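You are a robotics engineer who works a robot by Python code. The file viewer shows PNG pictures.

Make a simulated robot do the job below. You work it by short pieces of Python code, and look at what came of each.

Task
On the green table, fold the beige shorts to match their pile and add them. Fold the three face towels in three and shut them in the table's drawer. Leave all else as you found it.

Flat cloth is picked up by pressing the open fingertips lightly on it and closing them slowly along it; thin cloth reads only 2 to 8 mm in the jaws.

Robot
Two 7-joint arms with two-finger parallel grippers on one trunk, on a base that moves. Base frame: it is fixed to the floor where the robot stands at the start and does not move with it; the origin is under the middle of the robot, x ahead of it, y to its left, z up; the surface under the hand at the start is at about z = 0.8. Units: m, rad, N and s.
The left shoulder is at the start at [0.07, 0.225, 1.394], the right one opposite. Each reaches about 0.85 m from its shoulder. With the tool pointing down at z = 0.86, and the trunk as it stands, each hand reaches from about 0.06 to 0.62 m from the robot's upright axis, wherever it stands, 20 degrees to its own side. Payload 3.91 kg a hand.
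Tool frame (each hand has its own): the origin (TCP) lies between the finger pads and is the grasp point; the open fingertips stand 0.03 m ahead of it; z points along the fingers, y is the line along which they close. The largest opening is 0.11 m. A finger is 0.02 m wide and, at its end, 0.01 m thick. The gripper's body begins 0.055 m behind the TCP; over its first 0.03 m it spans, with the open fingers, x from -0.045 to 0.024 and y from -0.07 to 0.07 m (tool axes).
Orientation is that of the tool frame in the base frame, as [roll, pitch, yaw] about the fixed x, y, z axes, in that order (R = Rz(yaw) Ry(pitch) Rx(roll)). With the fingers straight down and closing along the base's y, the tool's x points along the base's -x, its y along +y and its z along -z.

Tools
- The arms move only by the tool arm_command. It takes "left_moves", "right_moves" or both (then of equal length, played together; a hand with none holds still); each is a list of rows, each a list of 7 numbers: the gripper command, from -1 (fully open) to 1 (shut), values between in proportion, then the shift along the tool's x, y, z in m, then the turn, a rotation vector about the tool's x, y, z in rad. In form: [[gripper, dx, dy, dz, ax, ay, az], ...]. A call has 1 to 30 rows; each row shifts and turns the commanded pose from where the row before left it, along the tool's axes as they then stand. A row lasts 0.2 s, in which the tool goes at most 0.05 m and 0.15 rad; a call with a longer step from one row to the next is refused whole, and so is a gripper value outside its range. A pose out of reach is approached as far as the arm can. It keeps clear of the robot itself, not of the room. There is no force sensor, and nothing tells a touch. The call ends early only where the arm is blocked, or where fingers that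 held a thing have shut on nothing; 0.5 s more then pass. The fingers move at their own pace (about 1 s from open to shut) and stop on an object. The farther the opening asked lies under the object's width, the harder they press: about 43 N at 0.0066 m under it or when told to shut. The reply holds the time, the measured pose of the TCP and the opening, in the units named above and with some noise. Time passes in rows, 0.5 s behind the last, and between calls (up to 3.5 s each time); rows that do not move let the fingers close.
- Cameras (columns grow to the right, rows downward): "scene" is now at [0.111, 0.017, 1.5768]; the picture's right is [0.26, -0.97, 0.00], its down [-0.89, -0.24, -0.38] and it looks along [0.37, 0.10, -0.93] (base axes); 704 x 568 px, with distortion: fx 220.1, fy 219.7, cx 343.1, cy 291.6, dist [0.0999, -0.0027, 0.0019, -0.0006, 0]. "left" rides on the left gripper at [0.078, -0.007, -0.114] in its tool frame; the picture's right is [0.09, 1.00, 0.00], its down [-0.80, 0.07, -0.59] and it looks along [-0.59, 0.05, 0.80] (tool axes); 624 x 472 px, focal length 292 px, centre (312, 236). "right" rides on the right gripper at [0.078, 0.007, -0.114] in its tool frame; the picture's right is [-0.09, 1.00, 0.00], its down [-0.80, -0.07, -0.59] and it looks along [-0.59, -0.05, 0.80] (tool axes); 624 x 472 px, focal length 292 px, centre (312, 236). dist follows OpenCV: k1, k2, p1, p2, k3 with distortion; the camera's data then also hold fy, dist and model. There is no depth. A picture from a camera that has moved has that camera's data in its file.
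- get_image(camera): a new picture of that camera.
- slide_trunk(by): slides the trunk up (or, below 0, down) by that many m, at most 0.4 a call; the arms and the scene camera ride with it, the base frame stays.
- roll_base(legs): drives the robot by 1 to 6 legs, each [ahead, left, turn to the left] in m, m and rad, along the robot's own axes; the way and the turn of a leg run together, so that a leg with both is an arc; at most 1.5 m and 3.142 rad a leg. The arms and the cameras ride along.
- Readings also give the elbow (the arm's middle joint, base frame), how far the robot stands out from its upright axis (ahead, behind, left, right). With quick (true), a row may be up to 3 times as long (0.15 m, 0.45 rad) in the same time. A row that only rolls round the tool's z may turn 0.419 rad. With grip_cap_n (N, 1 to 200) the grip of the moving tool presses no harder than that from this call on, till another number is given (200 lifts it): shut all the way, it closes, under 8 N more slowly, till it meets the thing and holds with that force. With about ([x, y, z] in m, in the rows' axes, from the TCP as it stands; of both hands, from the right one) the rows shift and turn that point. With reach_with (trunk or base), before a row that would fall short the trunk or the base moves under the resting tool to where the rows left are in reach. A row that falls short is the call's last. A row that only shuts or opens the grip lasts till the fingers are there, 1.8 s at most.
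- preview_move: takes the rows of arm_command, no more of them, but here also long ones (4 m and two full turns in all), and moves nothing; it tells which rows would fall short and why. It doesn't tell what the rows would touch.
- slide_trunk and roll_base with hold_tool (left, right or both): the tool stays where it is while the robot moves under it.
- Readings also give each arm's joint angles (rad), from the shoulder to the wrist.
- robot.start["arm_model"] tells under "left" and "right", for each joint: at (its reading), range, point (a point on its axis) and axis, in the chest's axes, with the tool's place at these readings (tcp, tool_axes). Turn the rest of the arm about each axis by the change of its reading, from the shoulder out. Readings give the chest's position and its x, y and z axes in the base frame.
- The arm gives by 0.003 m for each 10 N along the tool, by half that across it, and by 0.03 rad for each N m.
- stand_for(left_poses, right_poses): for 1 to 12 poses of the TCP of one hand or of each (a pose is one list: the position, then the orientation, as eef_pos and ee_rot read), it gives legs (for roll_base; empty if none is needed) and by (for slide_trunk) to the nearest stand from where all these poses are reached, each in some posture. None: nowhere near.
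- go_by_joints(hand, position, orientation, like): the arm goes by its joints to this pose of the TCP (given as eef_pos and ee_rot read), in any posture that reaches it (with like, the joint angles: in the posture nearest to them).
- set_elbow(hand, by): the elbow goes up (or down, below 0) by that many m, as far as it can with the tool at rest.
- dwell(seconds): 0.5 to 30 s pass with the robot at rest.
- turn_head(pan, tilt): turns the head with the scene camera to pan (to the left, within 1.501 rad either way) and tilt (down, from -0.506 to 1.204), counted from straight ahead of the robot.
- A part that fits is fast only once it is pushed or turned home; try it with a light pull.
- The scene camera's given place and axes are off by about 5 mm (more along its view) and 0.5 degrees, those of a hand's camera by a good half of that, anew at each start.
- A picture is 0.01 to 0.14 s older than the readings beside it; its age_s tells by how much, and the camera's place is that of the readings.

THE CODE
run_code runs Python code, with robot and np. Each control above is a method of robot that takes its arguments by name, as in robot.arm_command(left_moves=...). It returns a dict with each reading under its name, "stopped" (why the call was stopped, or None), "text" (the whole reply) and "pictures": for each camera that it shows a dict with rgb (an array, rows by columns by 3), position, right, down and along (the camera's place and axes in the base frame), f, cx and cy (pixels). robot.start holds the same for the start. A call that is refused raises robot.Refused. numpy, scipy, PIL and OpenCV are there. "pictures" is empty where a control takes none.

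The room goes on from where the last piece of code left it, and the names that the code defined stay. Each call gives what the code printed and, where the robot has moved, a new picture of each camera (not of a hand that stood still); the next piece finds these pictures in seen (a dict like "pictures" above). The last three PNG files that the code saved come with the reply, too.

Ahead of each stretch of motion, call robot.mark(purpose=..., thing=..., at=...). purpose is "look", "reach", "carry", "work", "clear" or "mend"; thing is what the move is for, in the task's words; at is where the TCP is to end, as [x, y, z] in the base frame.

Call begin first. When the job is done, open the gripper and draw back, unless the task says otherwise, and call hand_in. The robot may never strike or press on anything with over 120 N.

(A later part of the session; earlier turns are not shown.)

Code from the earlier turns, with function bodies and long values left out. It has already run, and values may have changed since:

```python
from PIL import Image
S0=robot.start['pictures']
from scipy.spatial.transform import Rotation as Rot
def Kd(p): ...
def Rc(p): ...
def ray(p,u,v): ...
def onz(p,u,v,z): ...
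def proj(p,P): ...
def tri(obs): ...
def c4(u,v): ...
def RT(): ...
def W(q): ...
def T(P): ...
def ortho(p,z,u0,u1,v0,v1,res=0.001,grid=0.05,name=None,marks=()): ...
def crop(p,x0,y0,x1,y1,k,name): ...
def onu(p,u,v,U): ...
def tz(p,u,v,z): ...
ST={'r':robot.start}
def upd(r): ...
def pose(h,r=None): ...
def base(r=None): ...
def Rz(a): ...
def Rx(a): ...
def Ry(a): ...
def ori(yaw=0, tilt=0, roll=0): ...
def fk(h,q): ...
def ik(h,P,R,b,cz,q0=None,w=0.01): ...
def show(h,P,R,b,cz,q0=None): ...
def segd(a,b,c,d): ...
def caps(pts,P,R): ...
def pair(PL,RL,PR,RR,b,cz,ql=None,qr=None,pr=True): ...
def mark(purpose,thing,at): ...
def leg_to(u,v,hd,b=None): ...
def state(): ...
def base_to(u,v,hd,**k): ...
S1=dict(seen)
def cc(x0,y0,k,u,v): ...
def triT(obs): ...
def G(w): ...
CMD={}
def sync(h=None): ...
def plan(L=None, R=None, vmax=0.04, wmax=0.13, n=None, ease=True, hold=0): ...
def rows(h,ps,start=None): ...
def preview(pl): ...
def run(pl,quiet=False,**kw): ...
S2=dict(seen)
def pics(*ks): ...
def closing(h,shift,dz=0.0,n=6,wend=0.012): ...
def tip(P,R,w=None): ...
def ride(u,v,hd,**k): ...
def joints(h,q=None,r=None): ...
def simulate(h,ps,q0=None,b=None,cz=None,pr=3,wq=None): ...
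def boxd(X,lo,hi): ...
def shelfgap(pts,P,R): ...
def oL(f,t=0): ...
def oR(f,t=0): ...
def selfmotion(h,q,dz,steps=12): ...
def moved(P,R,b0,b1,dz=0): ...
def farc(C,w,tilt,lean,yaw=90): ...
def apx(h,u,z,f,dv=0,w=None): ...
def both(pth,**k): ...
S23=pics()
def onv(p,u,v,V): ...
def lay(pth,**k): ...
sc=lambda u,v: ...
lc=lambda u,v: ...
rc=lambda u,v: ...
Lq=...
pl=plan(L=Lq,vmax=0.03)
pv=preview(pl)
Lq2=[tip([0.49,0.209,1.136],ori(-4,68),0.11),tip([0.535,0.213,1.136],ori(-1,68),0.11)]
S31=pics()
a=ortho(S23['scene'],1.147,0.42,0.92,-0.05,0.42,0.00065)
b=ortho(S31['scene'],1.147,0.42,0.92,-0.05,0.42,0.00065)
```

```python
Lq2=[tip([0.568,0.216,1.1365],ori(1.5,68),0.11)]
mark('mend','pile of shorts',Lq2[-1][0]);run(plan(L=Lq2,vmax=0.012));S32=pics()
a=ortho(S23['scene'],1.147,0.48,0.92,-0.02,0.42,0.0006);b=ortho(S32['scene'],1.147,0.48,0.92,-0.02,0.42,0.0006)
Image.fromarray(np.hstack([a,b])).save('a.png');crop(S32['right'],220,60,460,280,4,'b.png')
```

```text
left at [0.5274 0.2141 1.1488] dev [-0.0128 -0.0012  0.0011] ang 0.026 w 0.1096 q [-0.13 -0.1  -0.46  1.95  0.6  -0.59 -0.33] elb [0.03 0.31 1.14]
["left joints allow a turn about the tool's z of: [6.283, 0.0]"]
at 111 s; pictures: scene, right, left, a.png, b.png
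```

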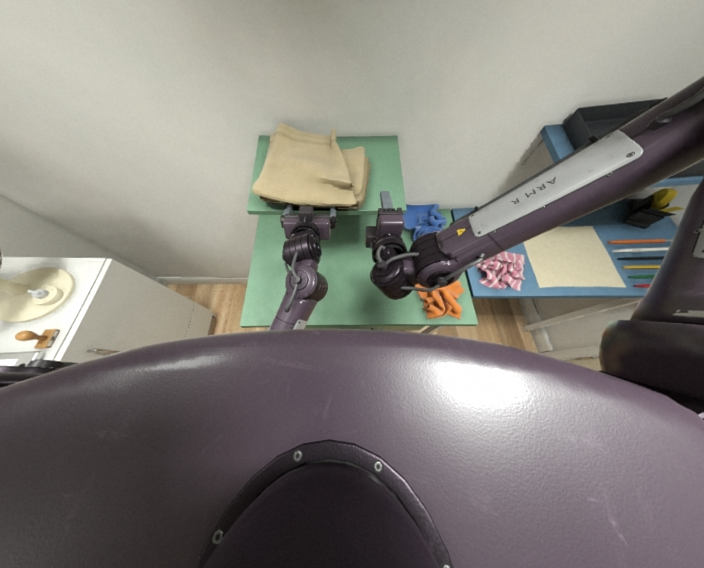

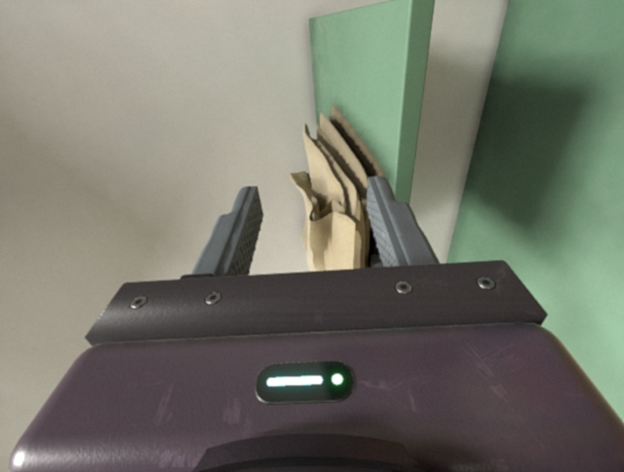

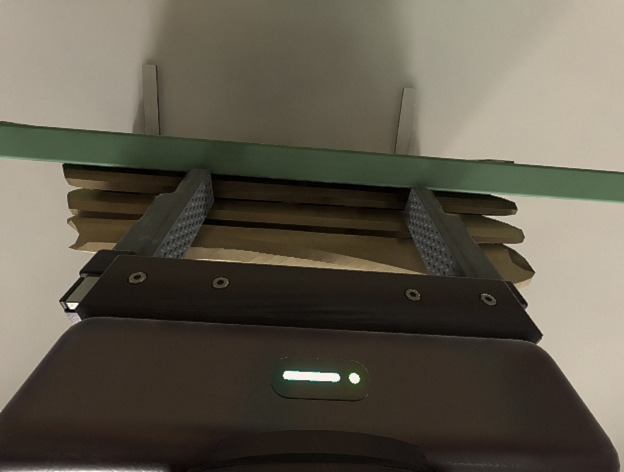

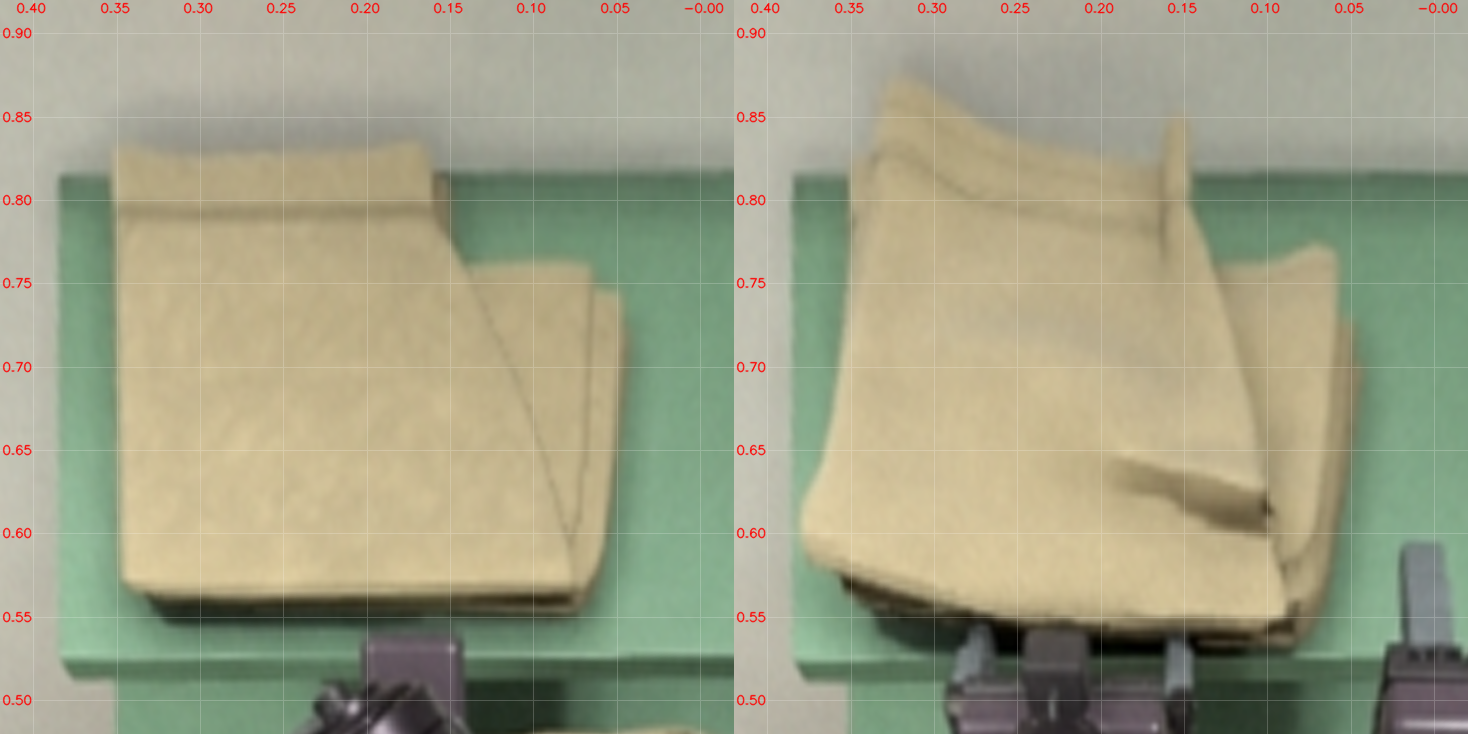

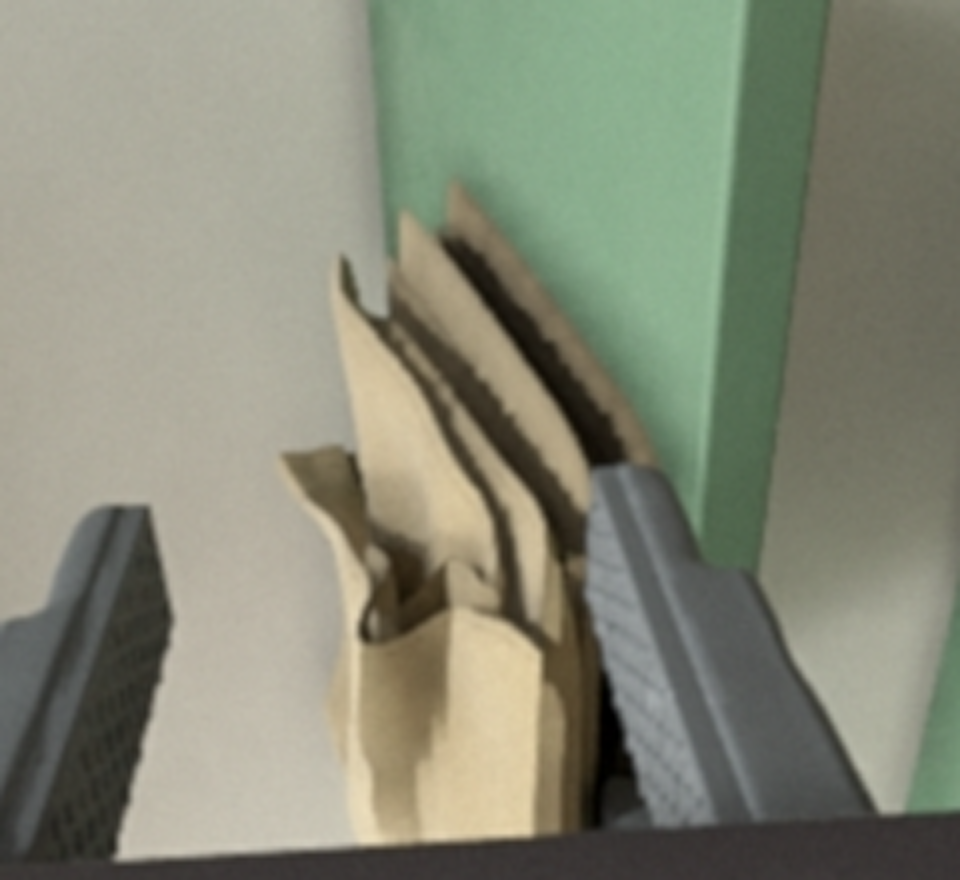

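```python
mark('mend','pile of shorts',[0.47,0.215,1.15])
run(plan(L=[tip([0.50,0.215,1.137],ori(0,68),0.11)],vmax=0.03));S33=pics()
crop(S33['scene'],235,110,410,225,8,'a.png');crop(S33['left'],40,120,580,300,2.6,'b.png');crop(S33['right'],270,90,410,280,6,'c.png')
```

```text
left at [0.4707 0.2151 1.1502] dev [-0.0014  0.0001  0.002 ] ang 0.004 w 0.1099 q [-0.33 -0.04 -0.55  2.13  0.66 -0.51 -0.37] elb [-0.03  0.33  1.15]
["left joints allow a turn about the tool's z of: [3.142, -0.349]"]
at 113 s; pictures: scene, right, left, a.png, b.png, c.png
```

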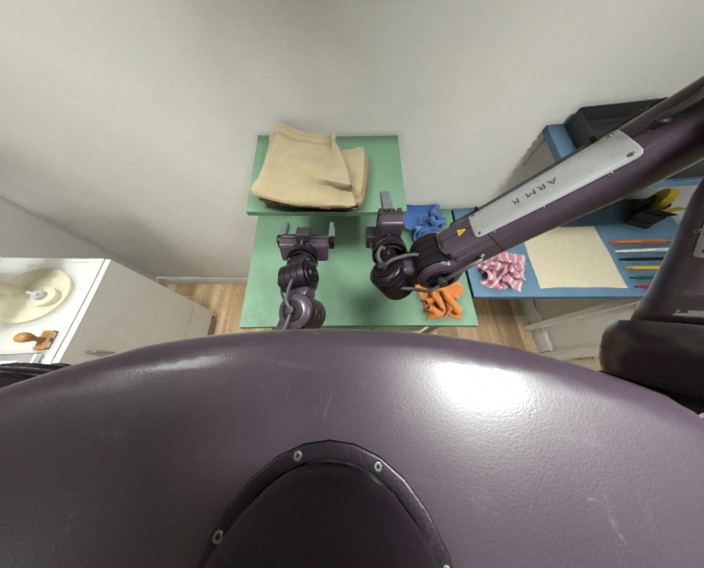

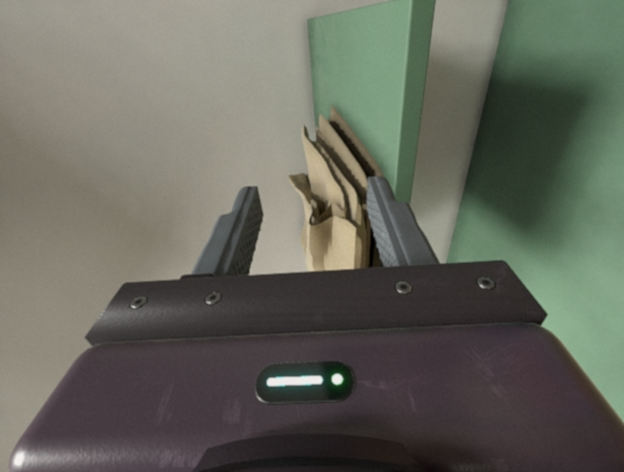

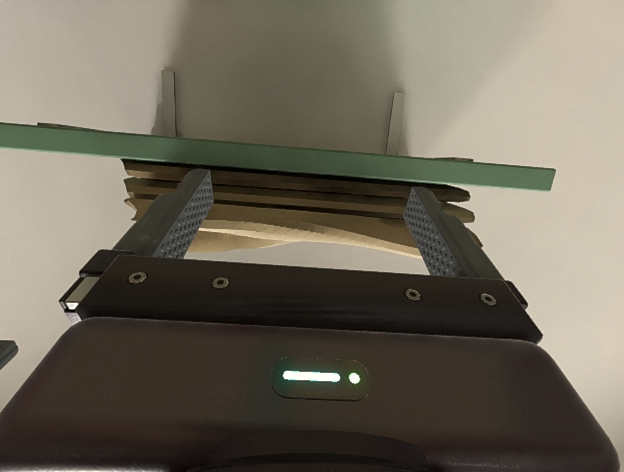

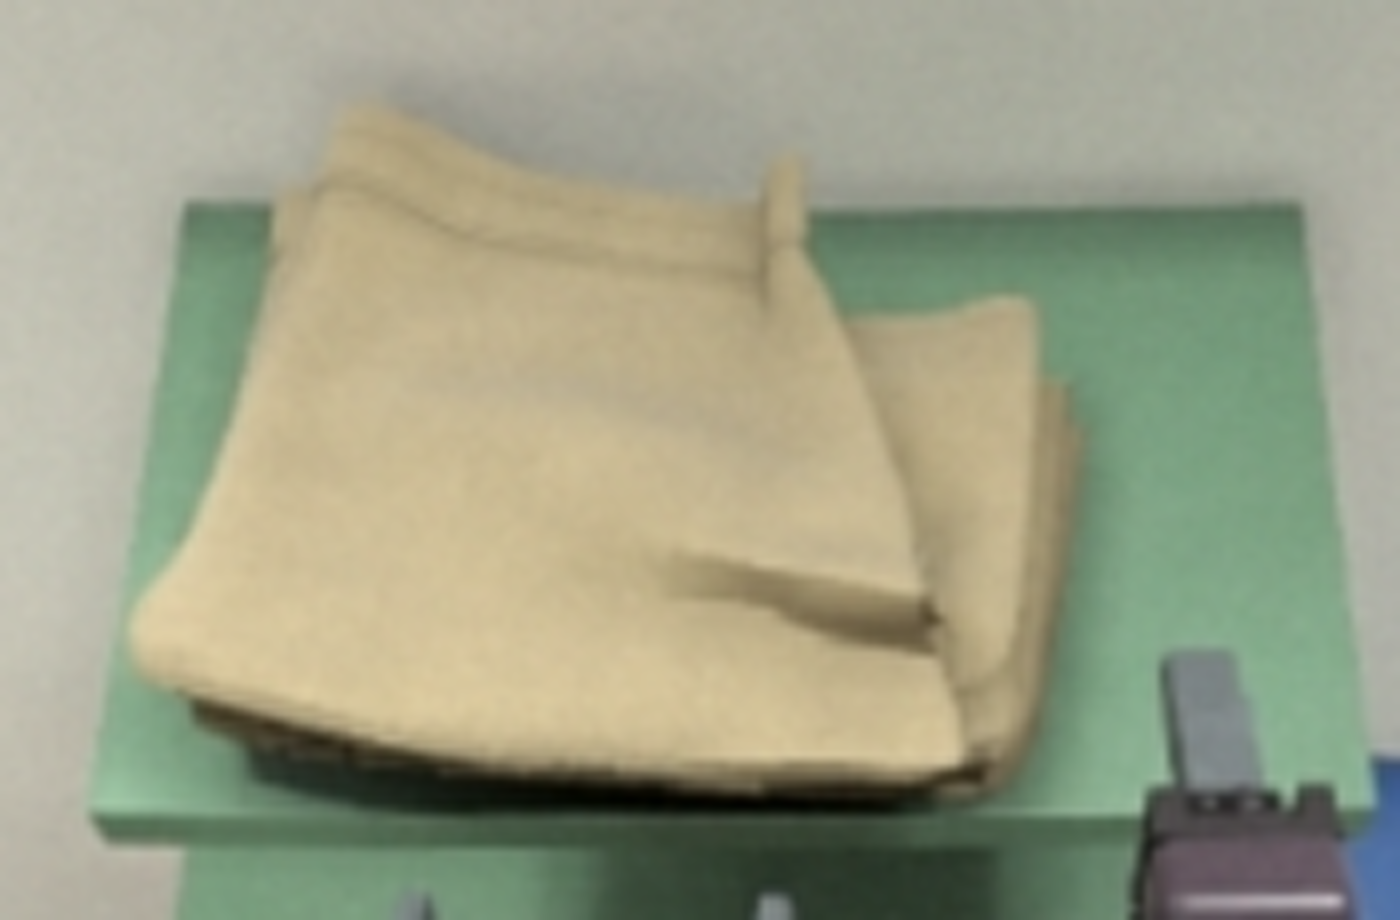

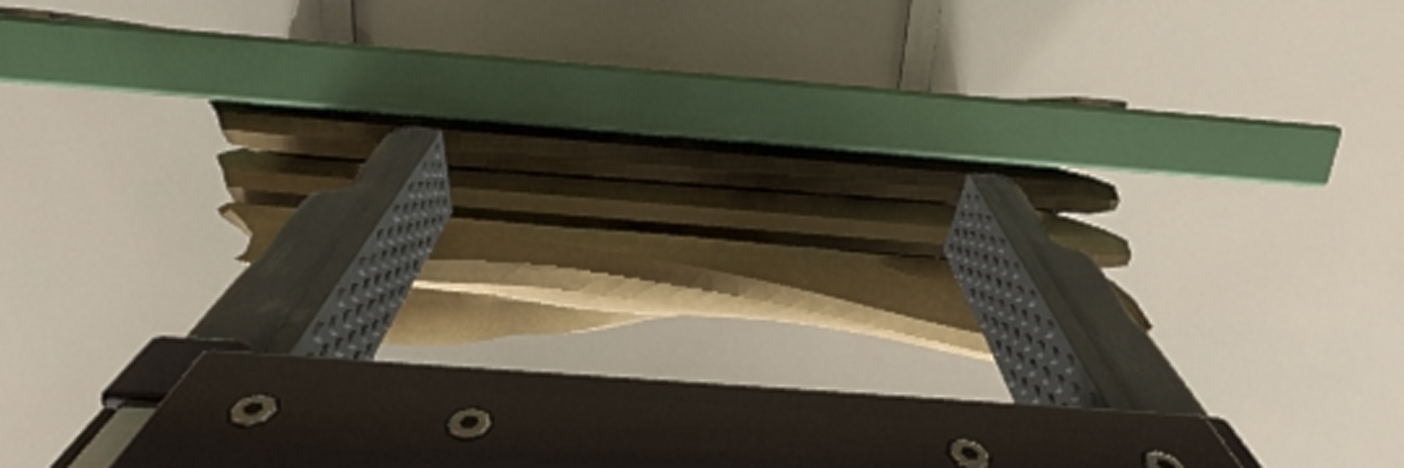

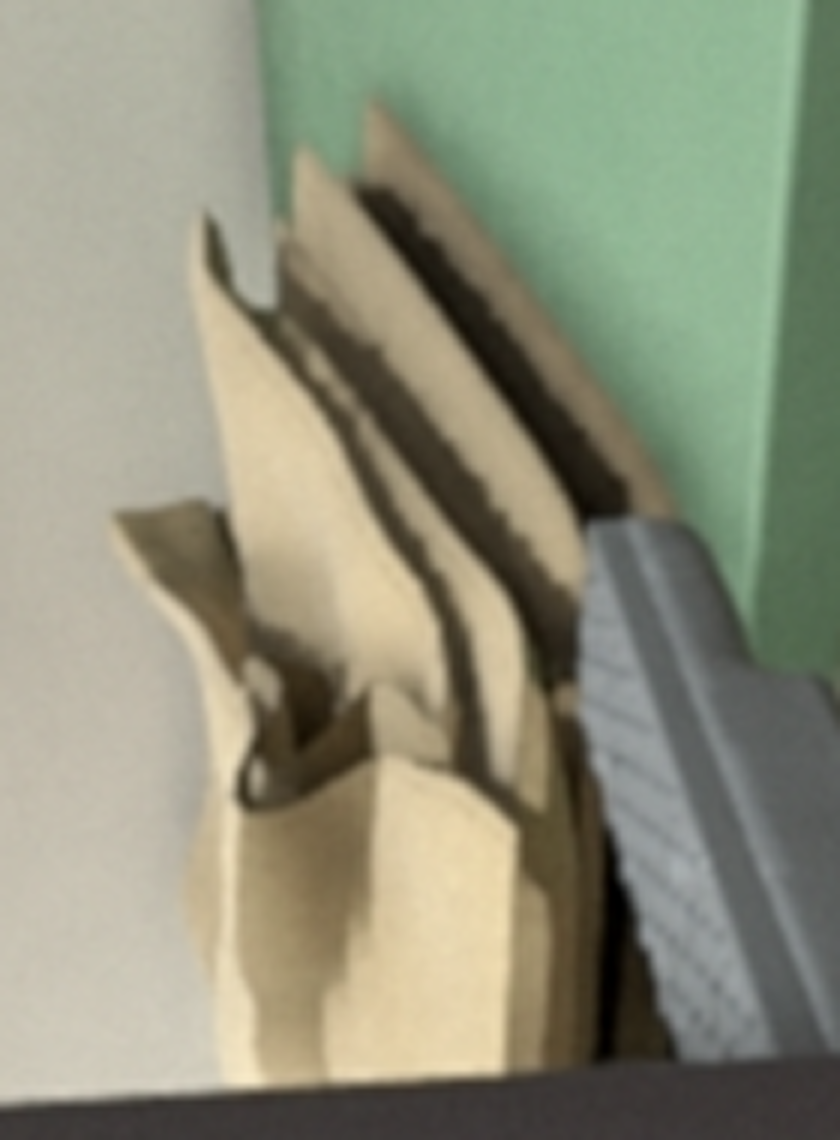

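```python
l,r_,s_=S33['left'],S33['right'],S33['scene']
sc=lambda u,v:(s_,*cc(235,110,8,u,v));lc=lambda u,v:(l,*cc(40,120,2.6,u,v));rc=lambda u,v:(r_,*cc(270,90,6,u,v))
print('front R top',triT([sc(962,760),rc(517,828),lc(238,258)]))
print('pleat valley',triT([sc(940,655),rc(378,760)]));print('pleat crest',triT([sc(925,597),rc(243,800)]))
print('hem',triT([sc(1030,298),rc(203,212)]));print('curl top',triT([sc(795,155),rc(113,516)]))
print('pile hem2',triT([sc(1068,383),rc(301,143)]),'low',triT([sc(1085,425),rc(375,98)]))
print('waist fold',triT([sc(360,103),rc(185,880)]))
print('front L',triT([sc(140,660),lc(1152,328)]));print('pile top FR',triT([rc(560,690),lc(220,160)]), 'pile FL',triT([sc(195,710),lc(1130,255)]))
```

```text
front R top (array([0.5353, 0.093 , 1.1685]), [0.0044, 0.0038, 0.0022])
pleat valley (array([0.5651, 0.0977, 1.1807]), [0.0036, 0.0036])
pleat crest (array([0.568 , 0.1027, 1.2011]), [0.0042, 0.0042])
hem (array([0.7395, 0.0617, 1.17  ]), [0.0021, 0.0021])
curl top (array([0.7763, 0.1458, 1.1949]), [0.0033, 0.0033])
pile hem2 (array([0.723 , 0.0464, 1.1507]), [0.0021, 0.0021]) low (array([0.721 , 0.0388, 1.1353]), [0.0015, 0.0015])
waist fold (array([0.8263, 0.3062, 1.1814]), [0.0066, 0.0066])
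front L (array([0.5596, 0.3603, 1.1765]), [0.0003, 0.0003])
pile top FR (array([0.5584, 0.0823, 1.1513]), [0.0061, 0.0061]) pile FL (array([0.5621, 0.3506, 1.1544]), [0.0005, 0.0005])
at 113 s; pictures: none, as the robot has not moved
```

```python
def low(C,R,w=0.0):
    # pose whose lowest fingertip point is at C
    pts=[R@np.array([x,y,0.03]) for x in(-0.01,0.01) for y in (-w/2-0.004,w/2+0.004)]
    z=min(p[2] for p in pts);m=np.mean([p for p in pts if p[2]<z+0.0008],0)
    return (np.array(C,float)-np.array([m[0],m[1],z]),R,w)
for yaw,tl,rl in [(-15,42,25),(-15,42,-25),(-15,40,0)]:
    Rs=ori(yaw,tl,rl);print(Rs[:,0].round(2))
    A=[tip([0.50,0.215,1.19],ori(-3,60),0.07),tip([0.56,0.21,1.245],ori(-8,50,rl*.5),0.02),low([0.70,0.195,1.225],Rs),low([0.762,0.19,1.182],Rs),low([0.764,0.152,1.175],Rs),low([0.765,0.148,1.167],Rs),low([0.805,0.152,1.167],Rs)]
    preview(plan(L=A))
```

```text
[-0.54  0.58 -0.61]
14 rows: every row is in reach
[-0.76 -0.23 -0.61]
13 rows: left hand would fall short: row 4, 5, 6 (row 4: the arm would meet the robot's body; short by 0.04 m and 0.122 rad; another posture of the arm reaches the last pose; with reach_with the robot looks for a place from which the rows are in reach)
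[-0.74  0.2  -0.64]
13 rows: left hand would fall short: row 4, 5 (row 4: the arm would meet the robot's body; short by 0.037 m and 0.07 rad; another posture of the arm reaches the last pose; with reach_with the robot looks for a place from which the rows are in reach)
at 113 s; pictures: scene
```

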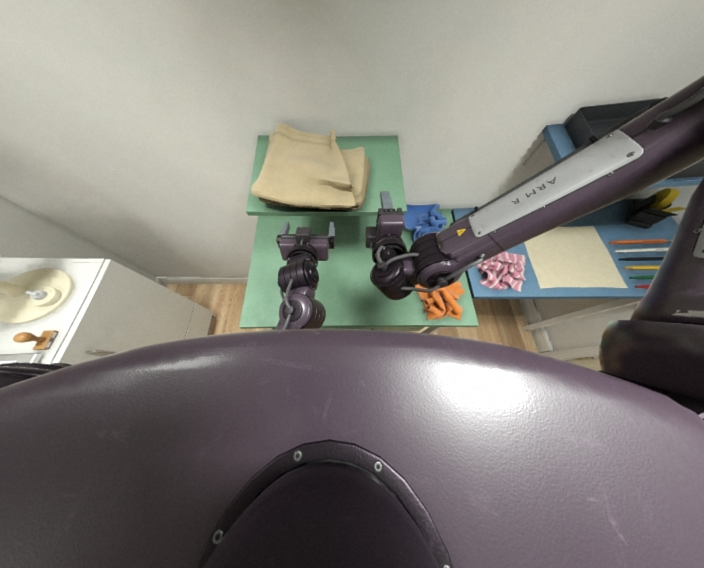

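```python
Rs=ori(-15,42,25)
A=[tip([0.50,0.215,1.19],ori(-3,60),0.07),tip([0.56,0.21,1.245],ori(-8,50,12),0.02),low([0.70,0.195,1.228],Rs),low([0.760,0.188,1.184],Rs)]
mark('work','beige shorts',A[-1][0]);run(plan(L=A,vmax=0.04));S34=pics();crop(S34['left'],120,80,480,280,4,'a.png')
```

```text
left at [0.4961 0.2158 1.245 ] dev [-0.2521  0.0253  0.0315] ang 0.529 w 0.0286 q [ 0.19 -0.12 -0.63  2.17  1.46 -1.14 -1.18] elb [0.12 0.3  1.15]
["left hand out of reach, approached as far as the arm can: row 4 (row 4: the arm would meet the robot's body; short by 0.031 m and 0.122 rad)", "left joints allow a turn about the tool's z of: [1.92, 0.0]"]
at 115 s; pictures: scene, left, a.png
```

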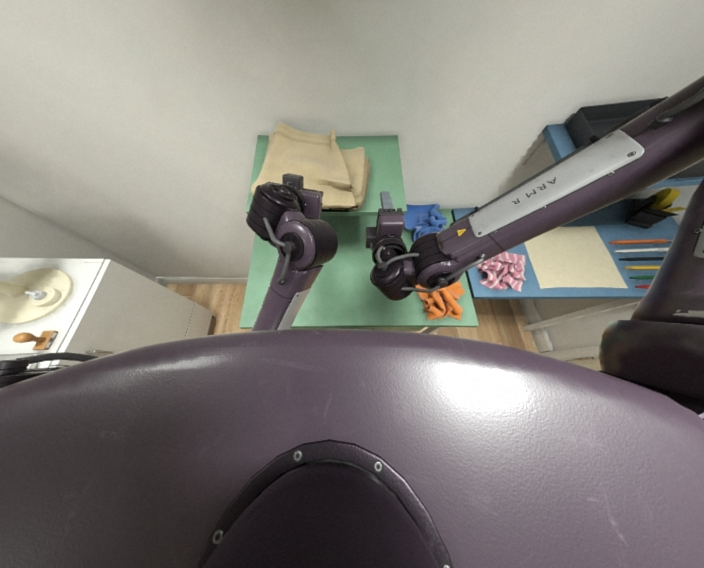

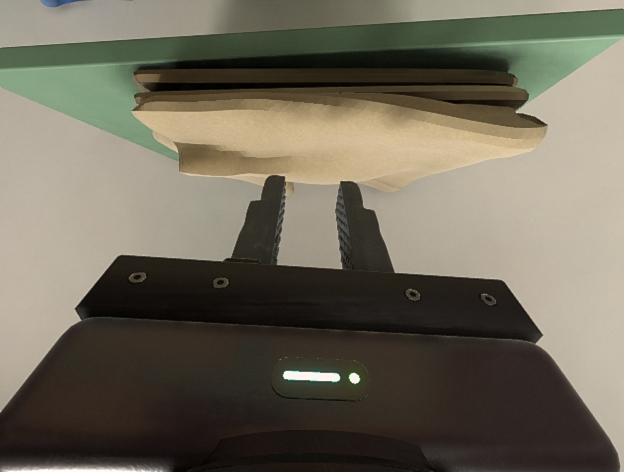

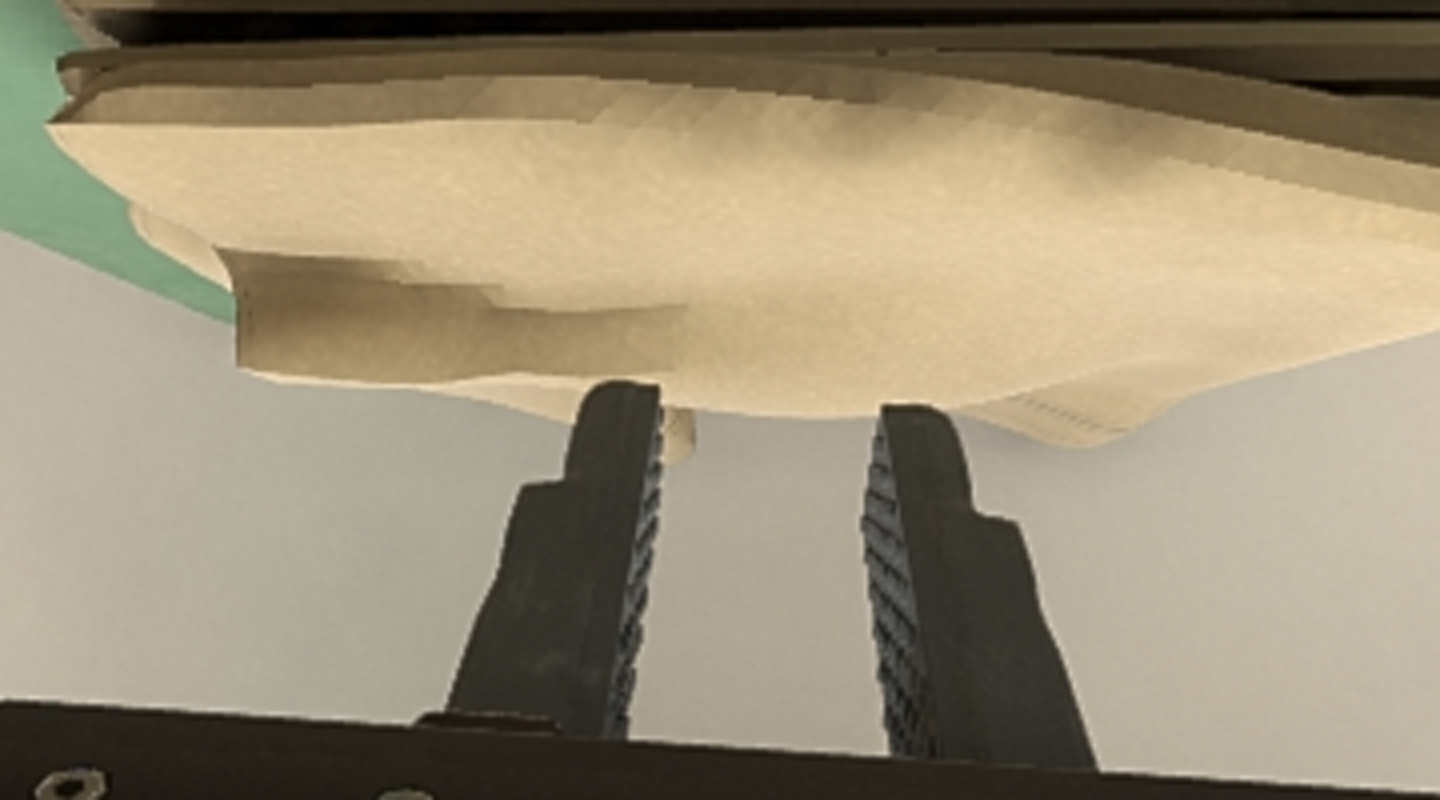

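```python
def run(pl,quiet=False,**kw):
    n=len(next(iter(pl.values())));parts=int(np.ceil(n/30));sz=int(np.ceil(n/parts))
    for i in range(0,n,sz):
        r=upd(robot.arm_command(**{h+'_moves':rows(h,ps[i:i+sz]) for h,ps in pl.items()},**kw))
        for h,ps in pl.items(): CMD[h]=list(ps[i:i+sz][-1])
        if r['stopped'] or 'out of reach' in r['text']:
            print('ENDED EARLY',r['stopped'],[l for l in r['text'].split('\n') if 'reach' in l or 'block' in l])
            for h in pl: sync(h)
            state();raise RuntimeError('ended early')
    if not quiet:
        for h in pl:
            P,R=pose(h);print(h,'at',P,'dev',(P-CMD[h][0]).round(4),'ang %.3f'%Rot.from_matrix(R.T@CMD[h][1]).magnitude(),'w',r[h+'_gripper_width'],'q',np.round(r[h+'_joint angles'],2),'elb',T(r[h+'_elbow']).round(2))
    return r
def go(pl,purpose,thing,quiet=False,**kw):
    pv=preview(pl)
    if 'every row' not in pv['text']: raise RuntimeError('not in reach')
    h='right' if 'right' in pl else 'left';mark(purpose,thing,pl[kw.pop('hand',h)][-1][0]);return run(pl,quiet,**kw)
sync('left');CMD['left'][2]=0.028
A=[tip([0.60,0.21,1.24],ori(-10,52,10),0.01),low([0.70,0.195,1.228],Rs),low([0.760,0.188,1.186],Rs)]
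preview(plan(L=A+[low([0.764,0.152,1.175],Rs),low([0.805,0.152,1.167],Rs)]))
go(plan(L=A),'work','beige shorts');S34=pics();crop(S34['left'],120,80,480,280,4,'a.png')
```

```text
11 rows: every row is in reach
9 rows: every row is in reach
left at [0.7473 0.1904 1.2153] dev [-0.0009 -0.0002 -0.0002] ang 0.005 w 0.0 q [ 0.83 -0.28 -0.03  1.07  0.26 -1.17 -0.81] elb [0.28 0.27 1.26]
at 117 s; pictures: scene, left, a.png
```

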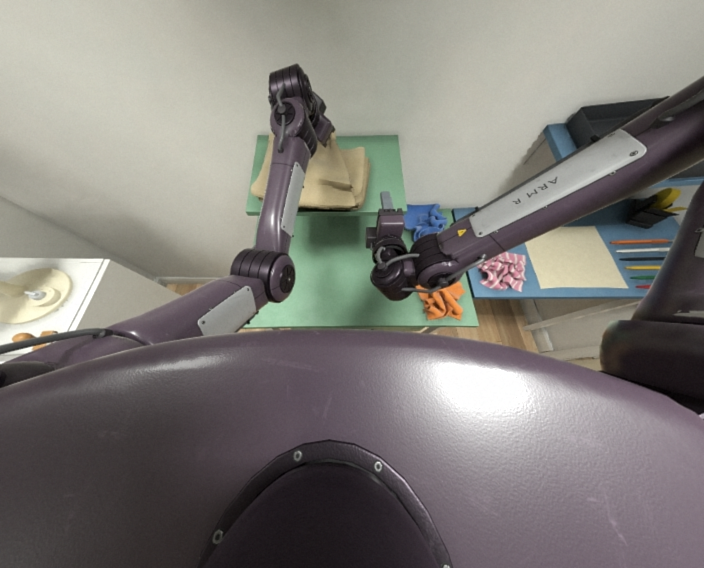

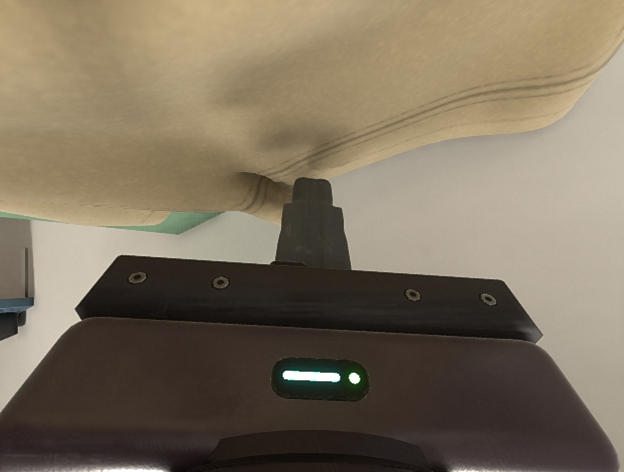

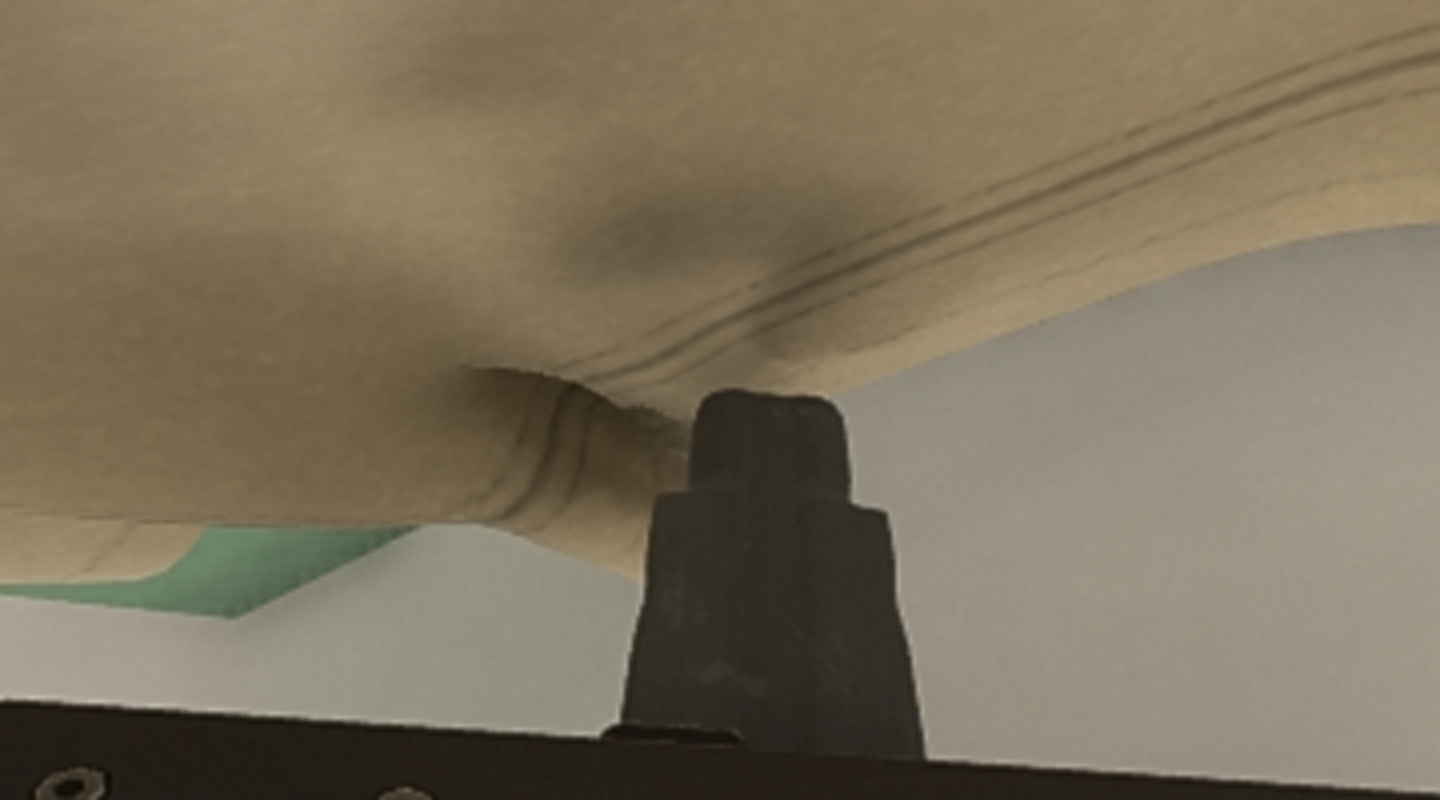

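```python
go(plan(L=[low([0.768,0.170,1.177],Rs),low([0.770,0.148,1.172],Rs),low([0.770,0.143,1.164],Rs)],vmax=0.012,hold=1),'work','beige shorts');S35=pics();crop(S35['left'],120,80,480,280,4,'a.png')
```

```text
7 rows: every row is in reach
left at [0.7574 0.1463 1.1951] dev [-0.0008  0.0007  0.0016] ang 0.005 w 0.0 q [ 0.88 -0.28 -0.13  0.9   0.18 -1.06 -0.61] elb [0.29 0.27 1.27]
at 119 s; pictures: scene, left, a.png
```

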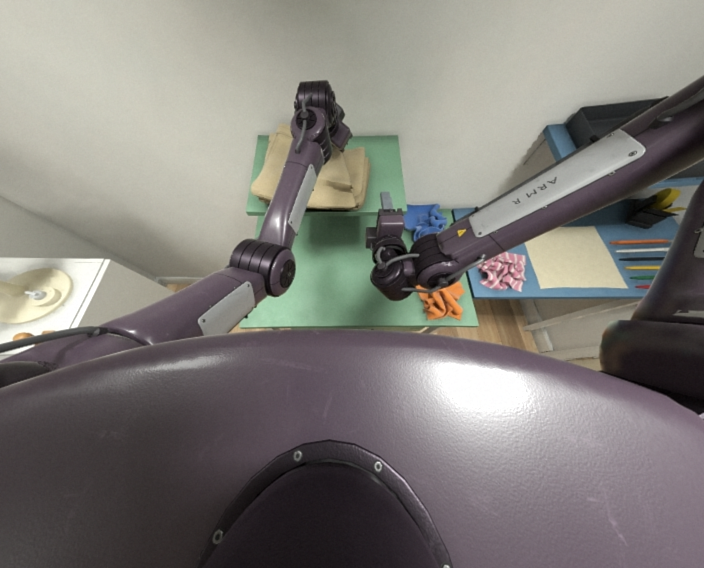

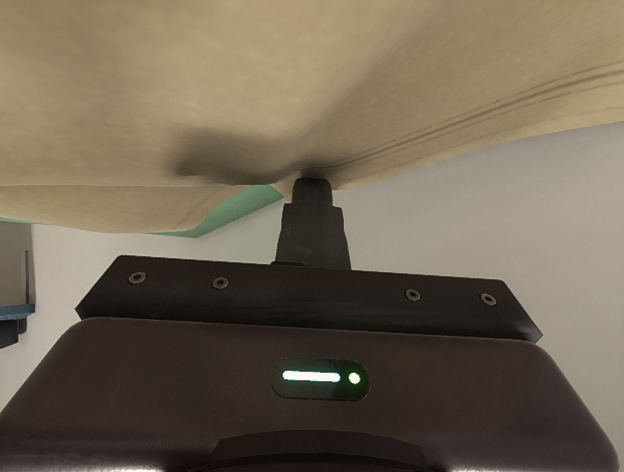

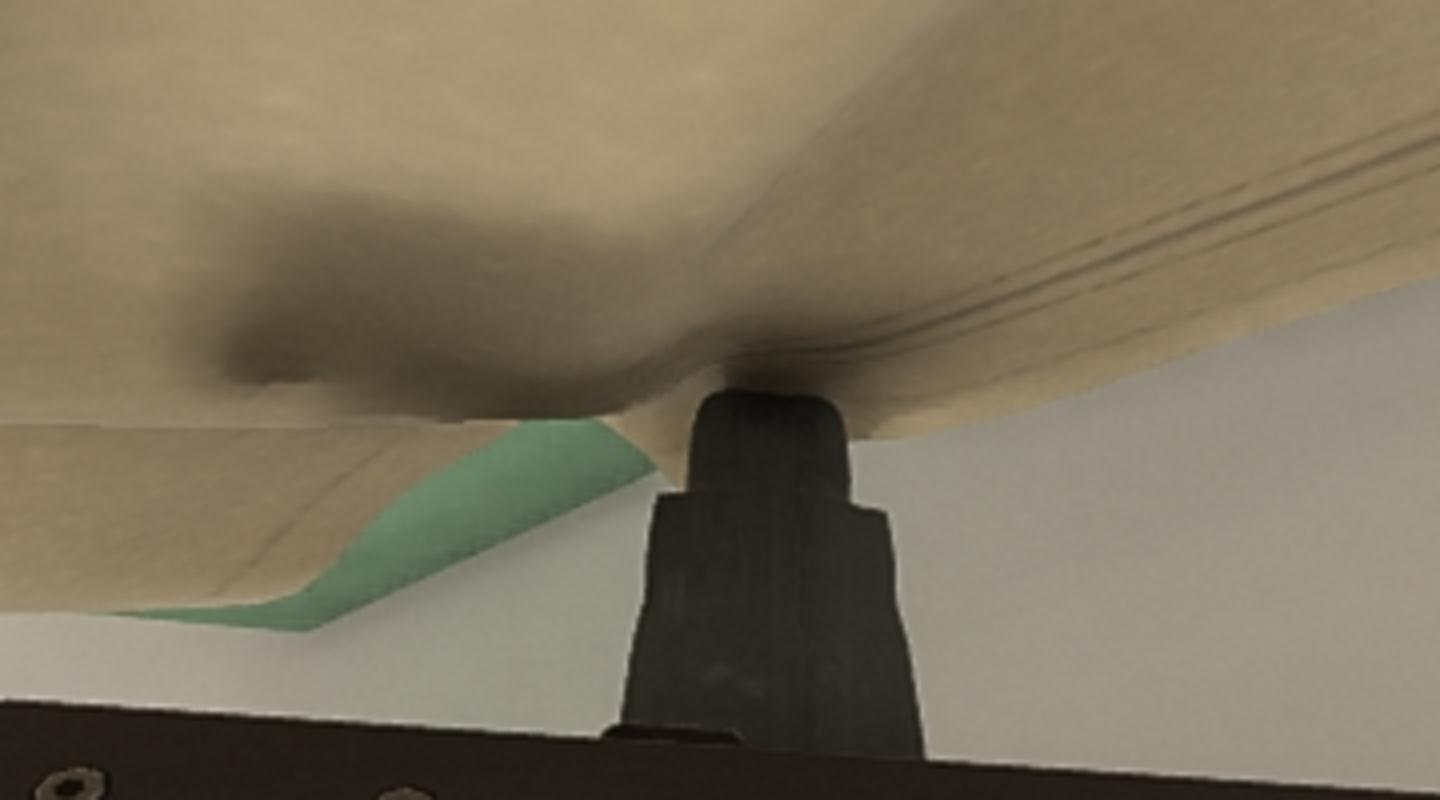

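```python
go(plan(L=[low([0.808,0.150,1.163],Rs)],vmax=0.01),'work','beige shorts')
go(plan(L=[low([0.806,0.151,1.19],Rs),low([0.73,0.22,1.245],Rs)],vmax=0.03),'clear','beige shorts');S36=pics()
a=ortho(S23['scene'],1.155,0.48,0.92,-0.02,0.42,0.0006);b=ortho(S36['scene'],1.175,0.48,0.92,-0.02,0.42,0.0006)
Image.fromarray(np.hstack([a,b])).save('a.png');crop(S36['right'],270,90,410,280,6,'c.png')
```

```text
6 rows: every row is in reach
left at [0.7962 0.1509 1.1948] dev [ 0.     -0.0017  0.0023] ang 0.004 w 0.0 q [ 1.11 -0.27 -0.04  0.52  0.1  -0.91 -0.57] elb [0.32 0.27 1.33]
7 rows: every row is in reach
left at [0.7173 0.2223 1.2743] dev [-0.0008 -0.0003 -0.0002] ang 0.005 w 0.0 q [ 0.79 -0.19 -0.06  1.32  0.11 -1.39 -0.66] elb [0.27 0.29 1.25]
at 122 s; pictures: scene, left, a.png, c.png
```

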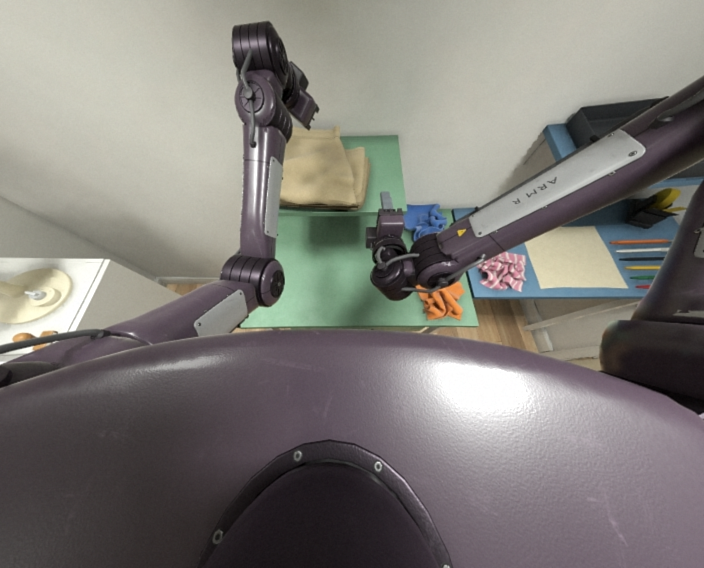

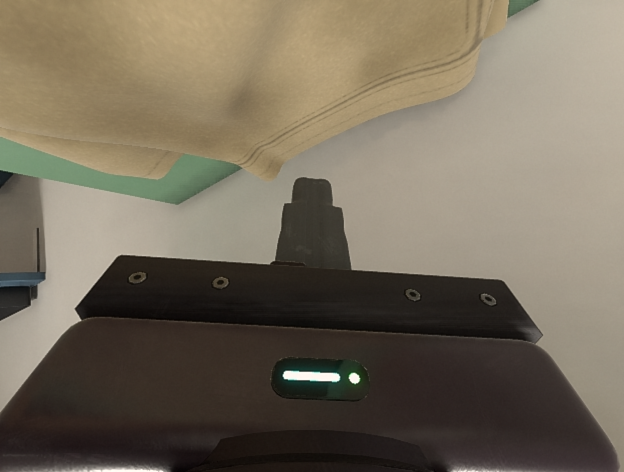

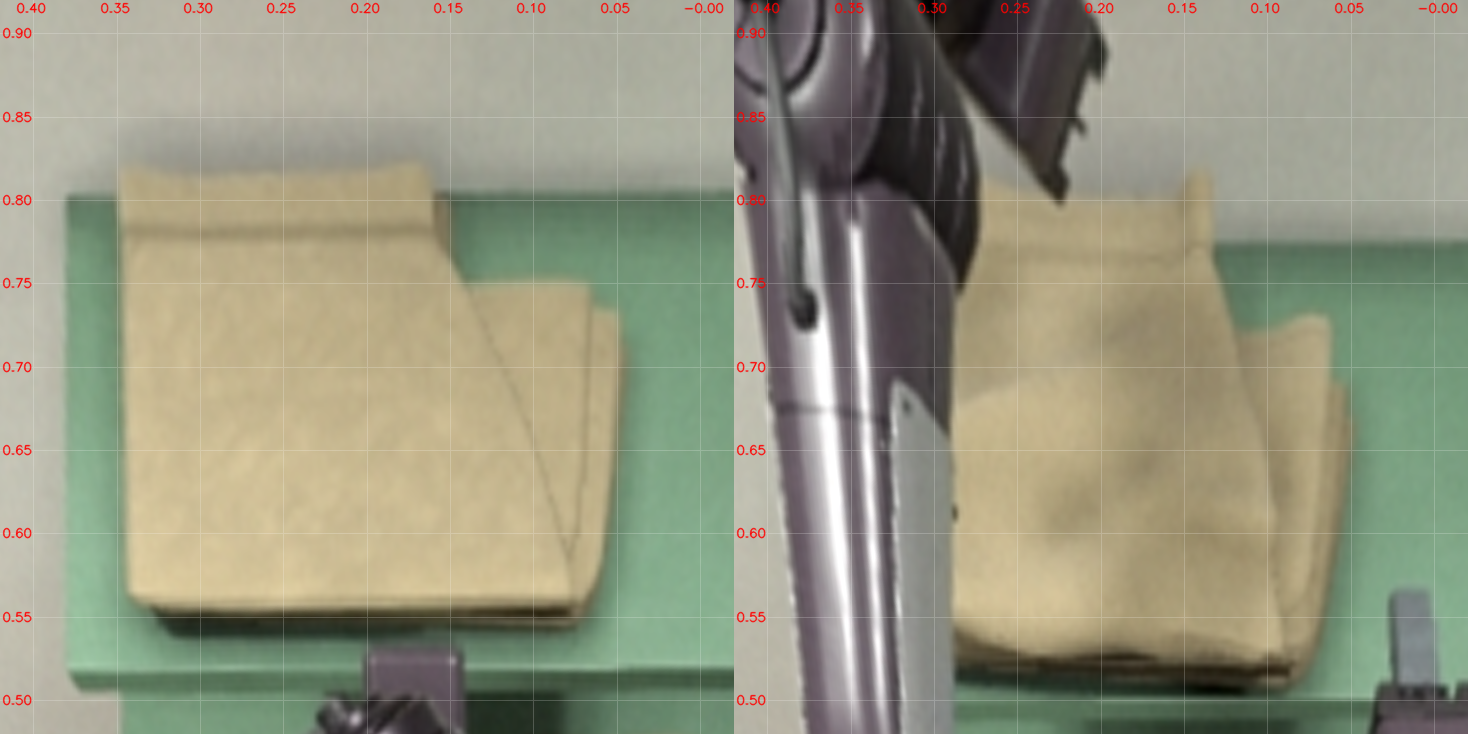

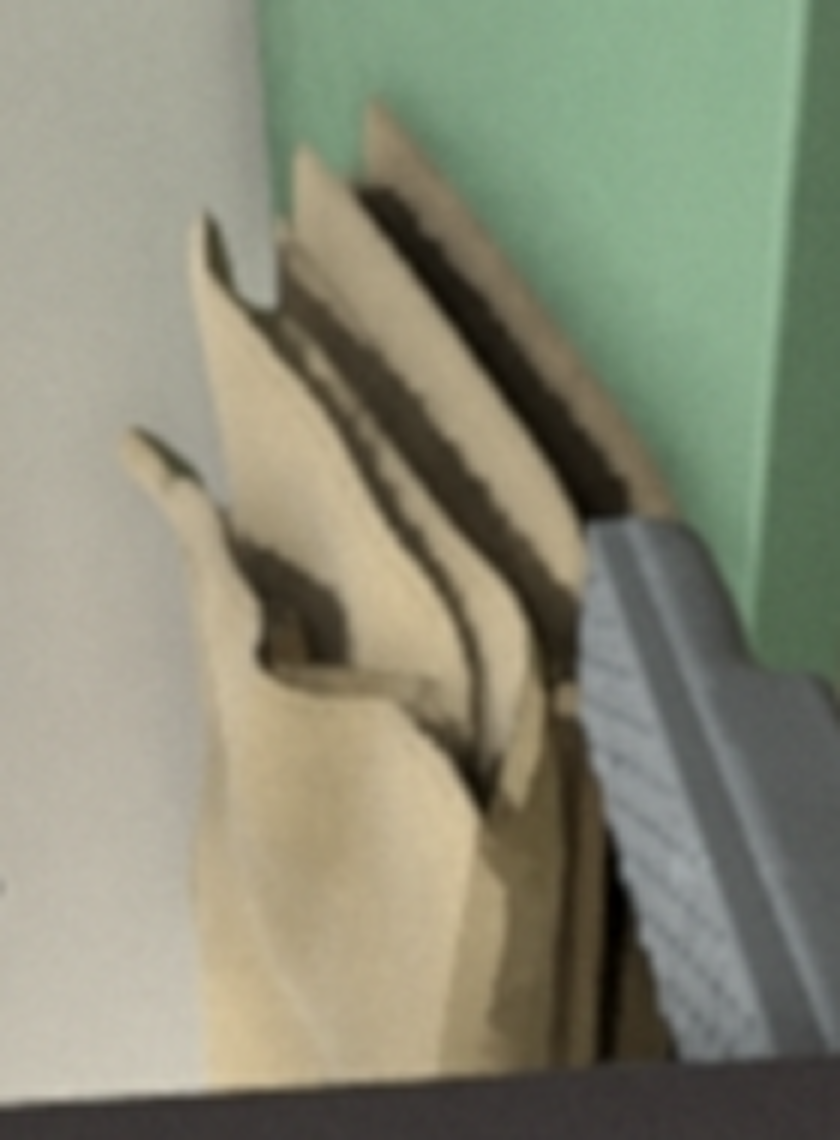

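```python
r_=S36['right']
for q in [(203,880),(210,1000),(200,650)]:
    print([onv(r_,*cc(270,90,6,*q),V).round(3) for V in (0.2,0.25,0.3)])
l=S33['left'];print([onu(l,*cc(40,120,2.6,700,316),U).round(3) for U in (0.56,0.6,0.65)])
# drawer front
print('left end',[onu(S1['right'],*q,0.303).round(3) for q in [(388,141),(372,115),(200,66),(0,13)]])
print('right end',[onu(S0['right'],*q,0.303).round(3) for q in [(228,149),(232,156),(150,185),(400,100)]])
print('S2 left',[onu(S2['left'],*q,0.303).round(3) for q in [(157,46),(155,38),(0,28)]])
print('post R',onu(S0['right'],387,117,0.303),'bar',[onu(S0['right'],*q,0.268).round(3) for q in [(384,70),(560,10)]])
crop(S0['right'],0,0,624,270,2.3,'a.png');crop(S1['right'],0,0,500,200,2.8,'b.png')
```

```text
[array([0.688, 0.2  , 1.197]), array([0.757, 0.25 , 1.188]), array([0.825, 0.3  , 1.18 ])]
[array([0.644, 0.2  , 1.204]), array([0.703, 0.25 , 1.197]), array([0.763, 0.3  , 1.19 ])]
[array([0.801, 0.2  , 1.175]), array([0.892, 0.25 , 1.162]), array([0.982, 0.3  , 1.149])]
[array([0.56 , 0.219, 1.183]), array([0.6  , 0.22 , 1.194]), array([0.65 , 0.223, 1.207])]
left end [array([0.303, 0.336, 0.765]), array([0.303, 0.336, 0.692]), array([0.303, 0.18 , 0.694]), array([0.303, 0.043, 0.71 ])]
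right end [array([ 0.303, -0.149,  0.686]), array([ 0.303, -0.138,  0.713]), array([ 0.303, -0.222,  0.723]), array([0.303, 0.02 , 0.705])]
S2 left [array([0.303, 0.345, 0.709]), array([0.303, 0.314, 0.64 ]), array([0.303, 0.21 , 0.692])]
post R [0.303  0.0019 0.7386] bar [array([0.268, 0.003, 0.751]), array([0.268, 0.112, 0.749])]
at 122 s; pictures: a.png, b.png
```

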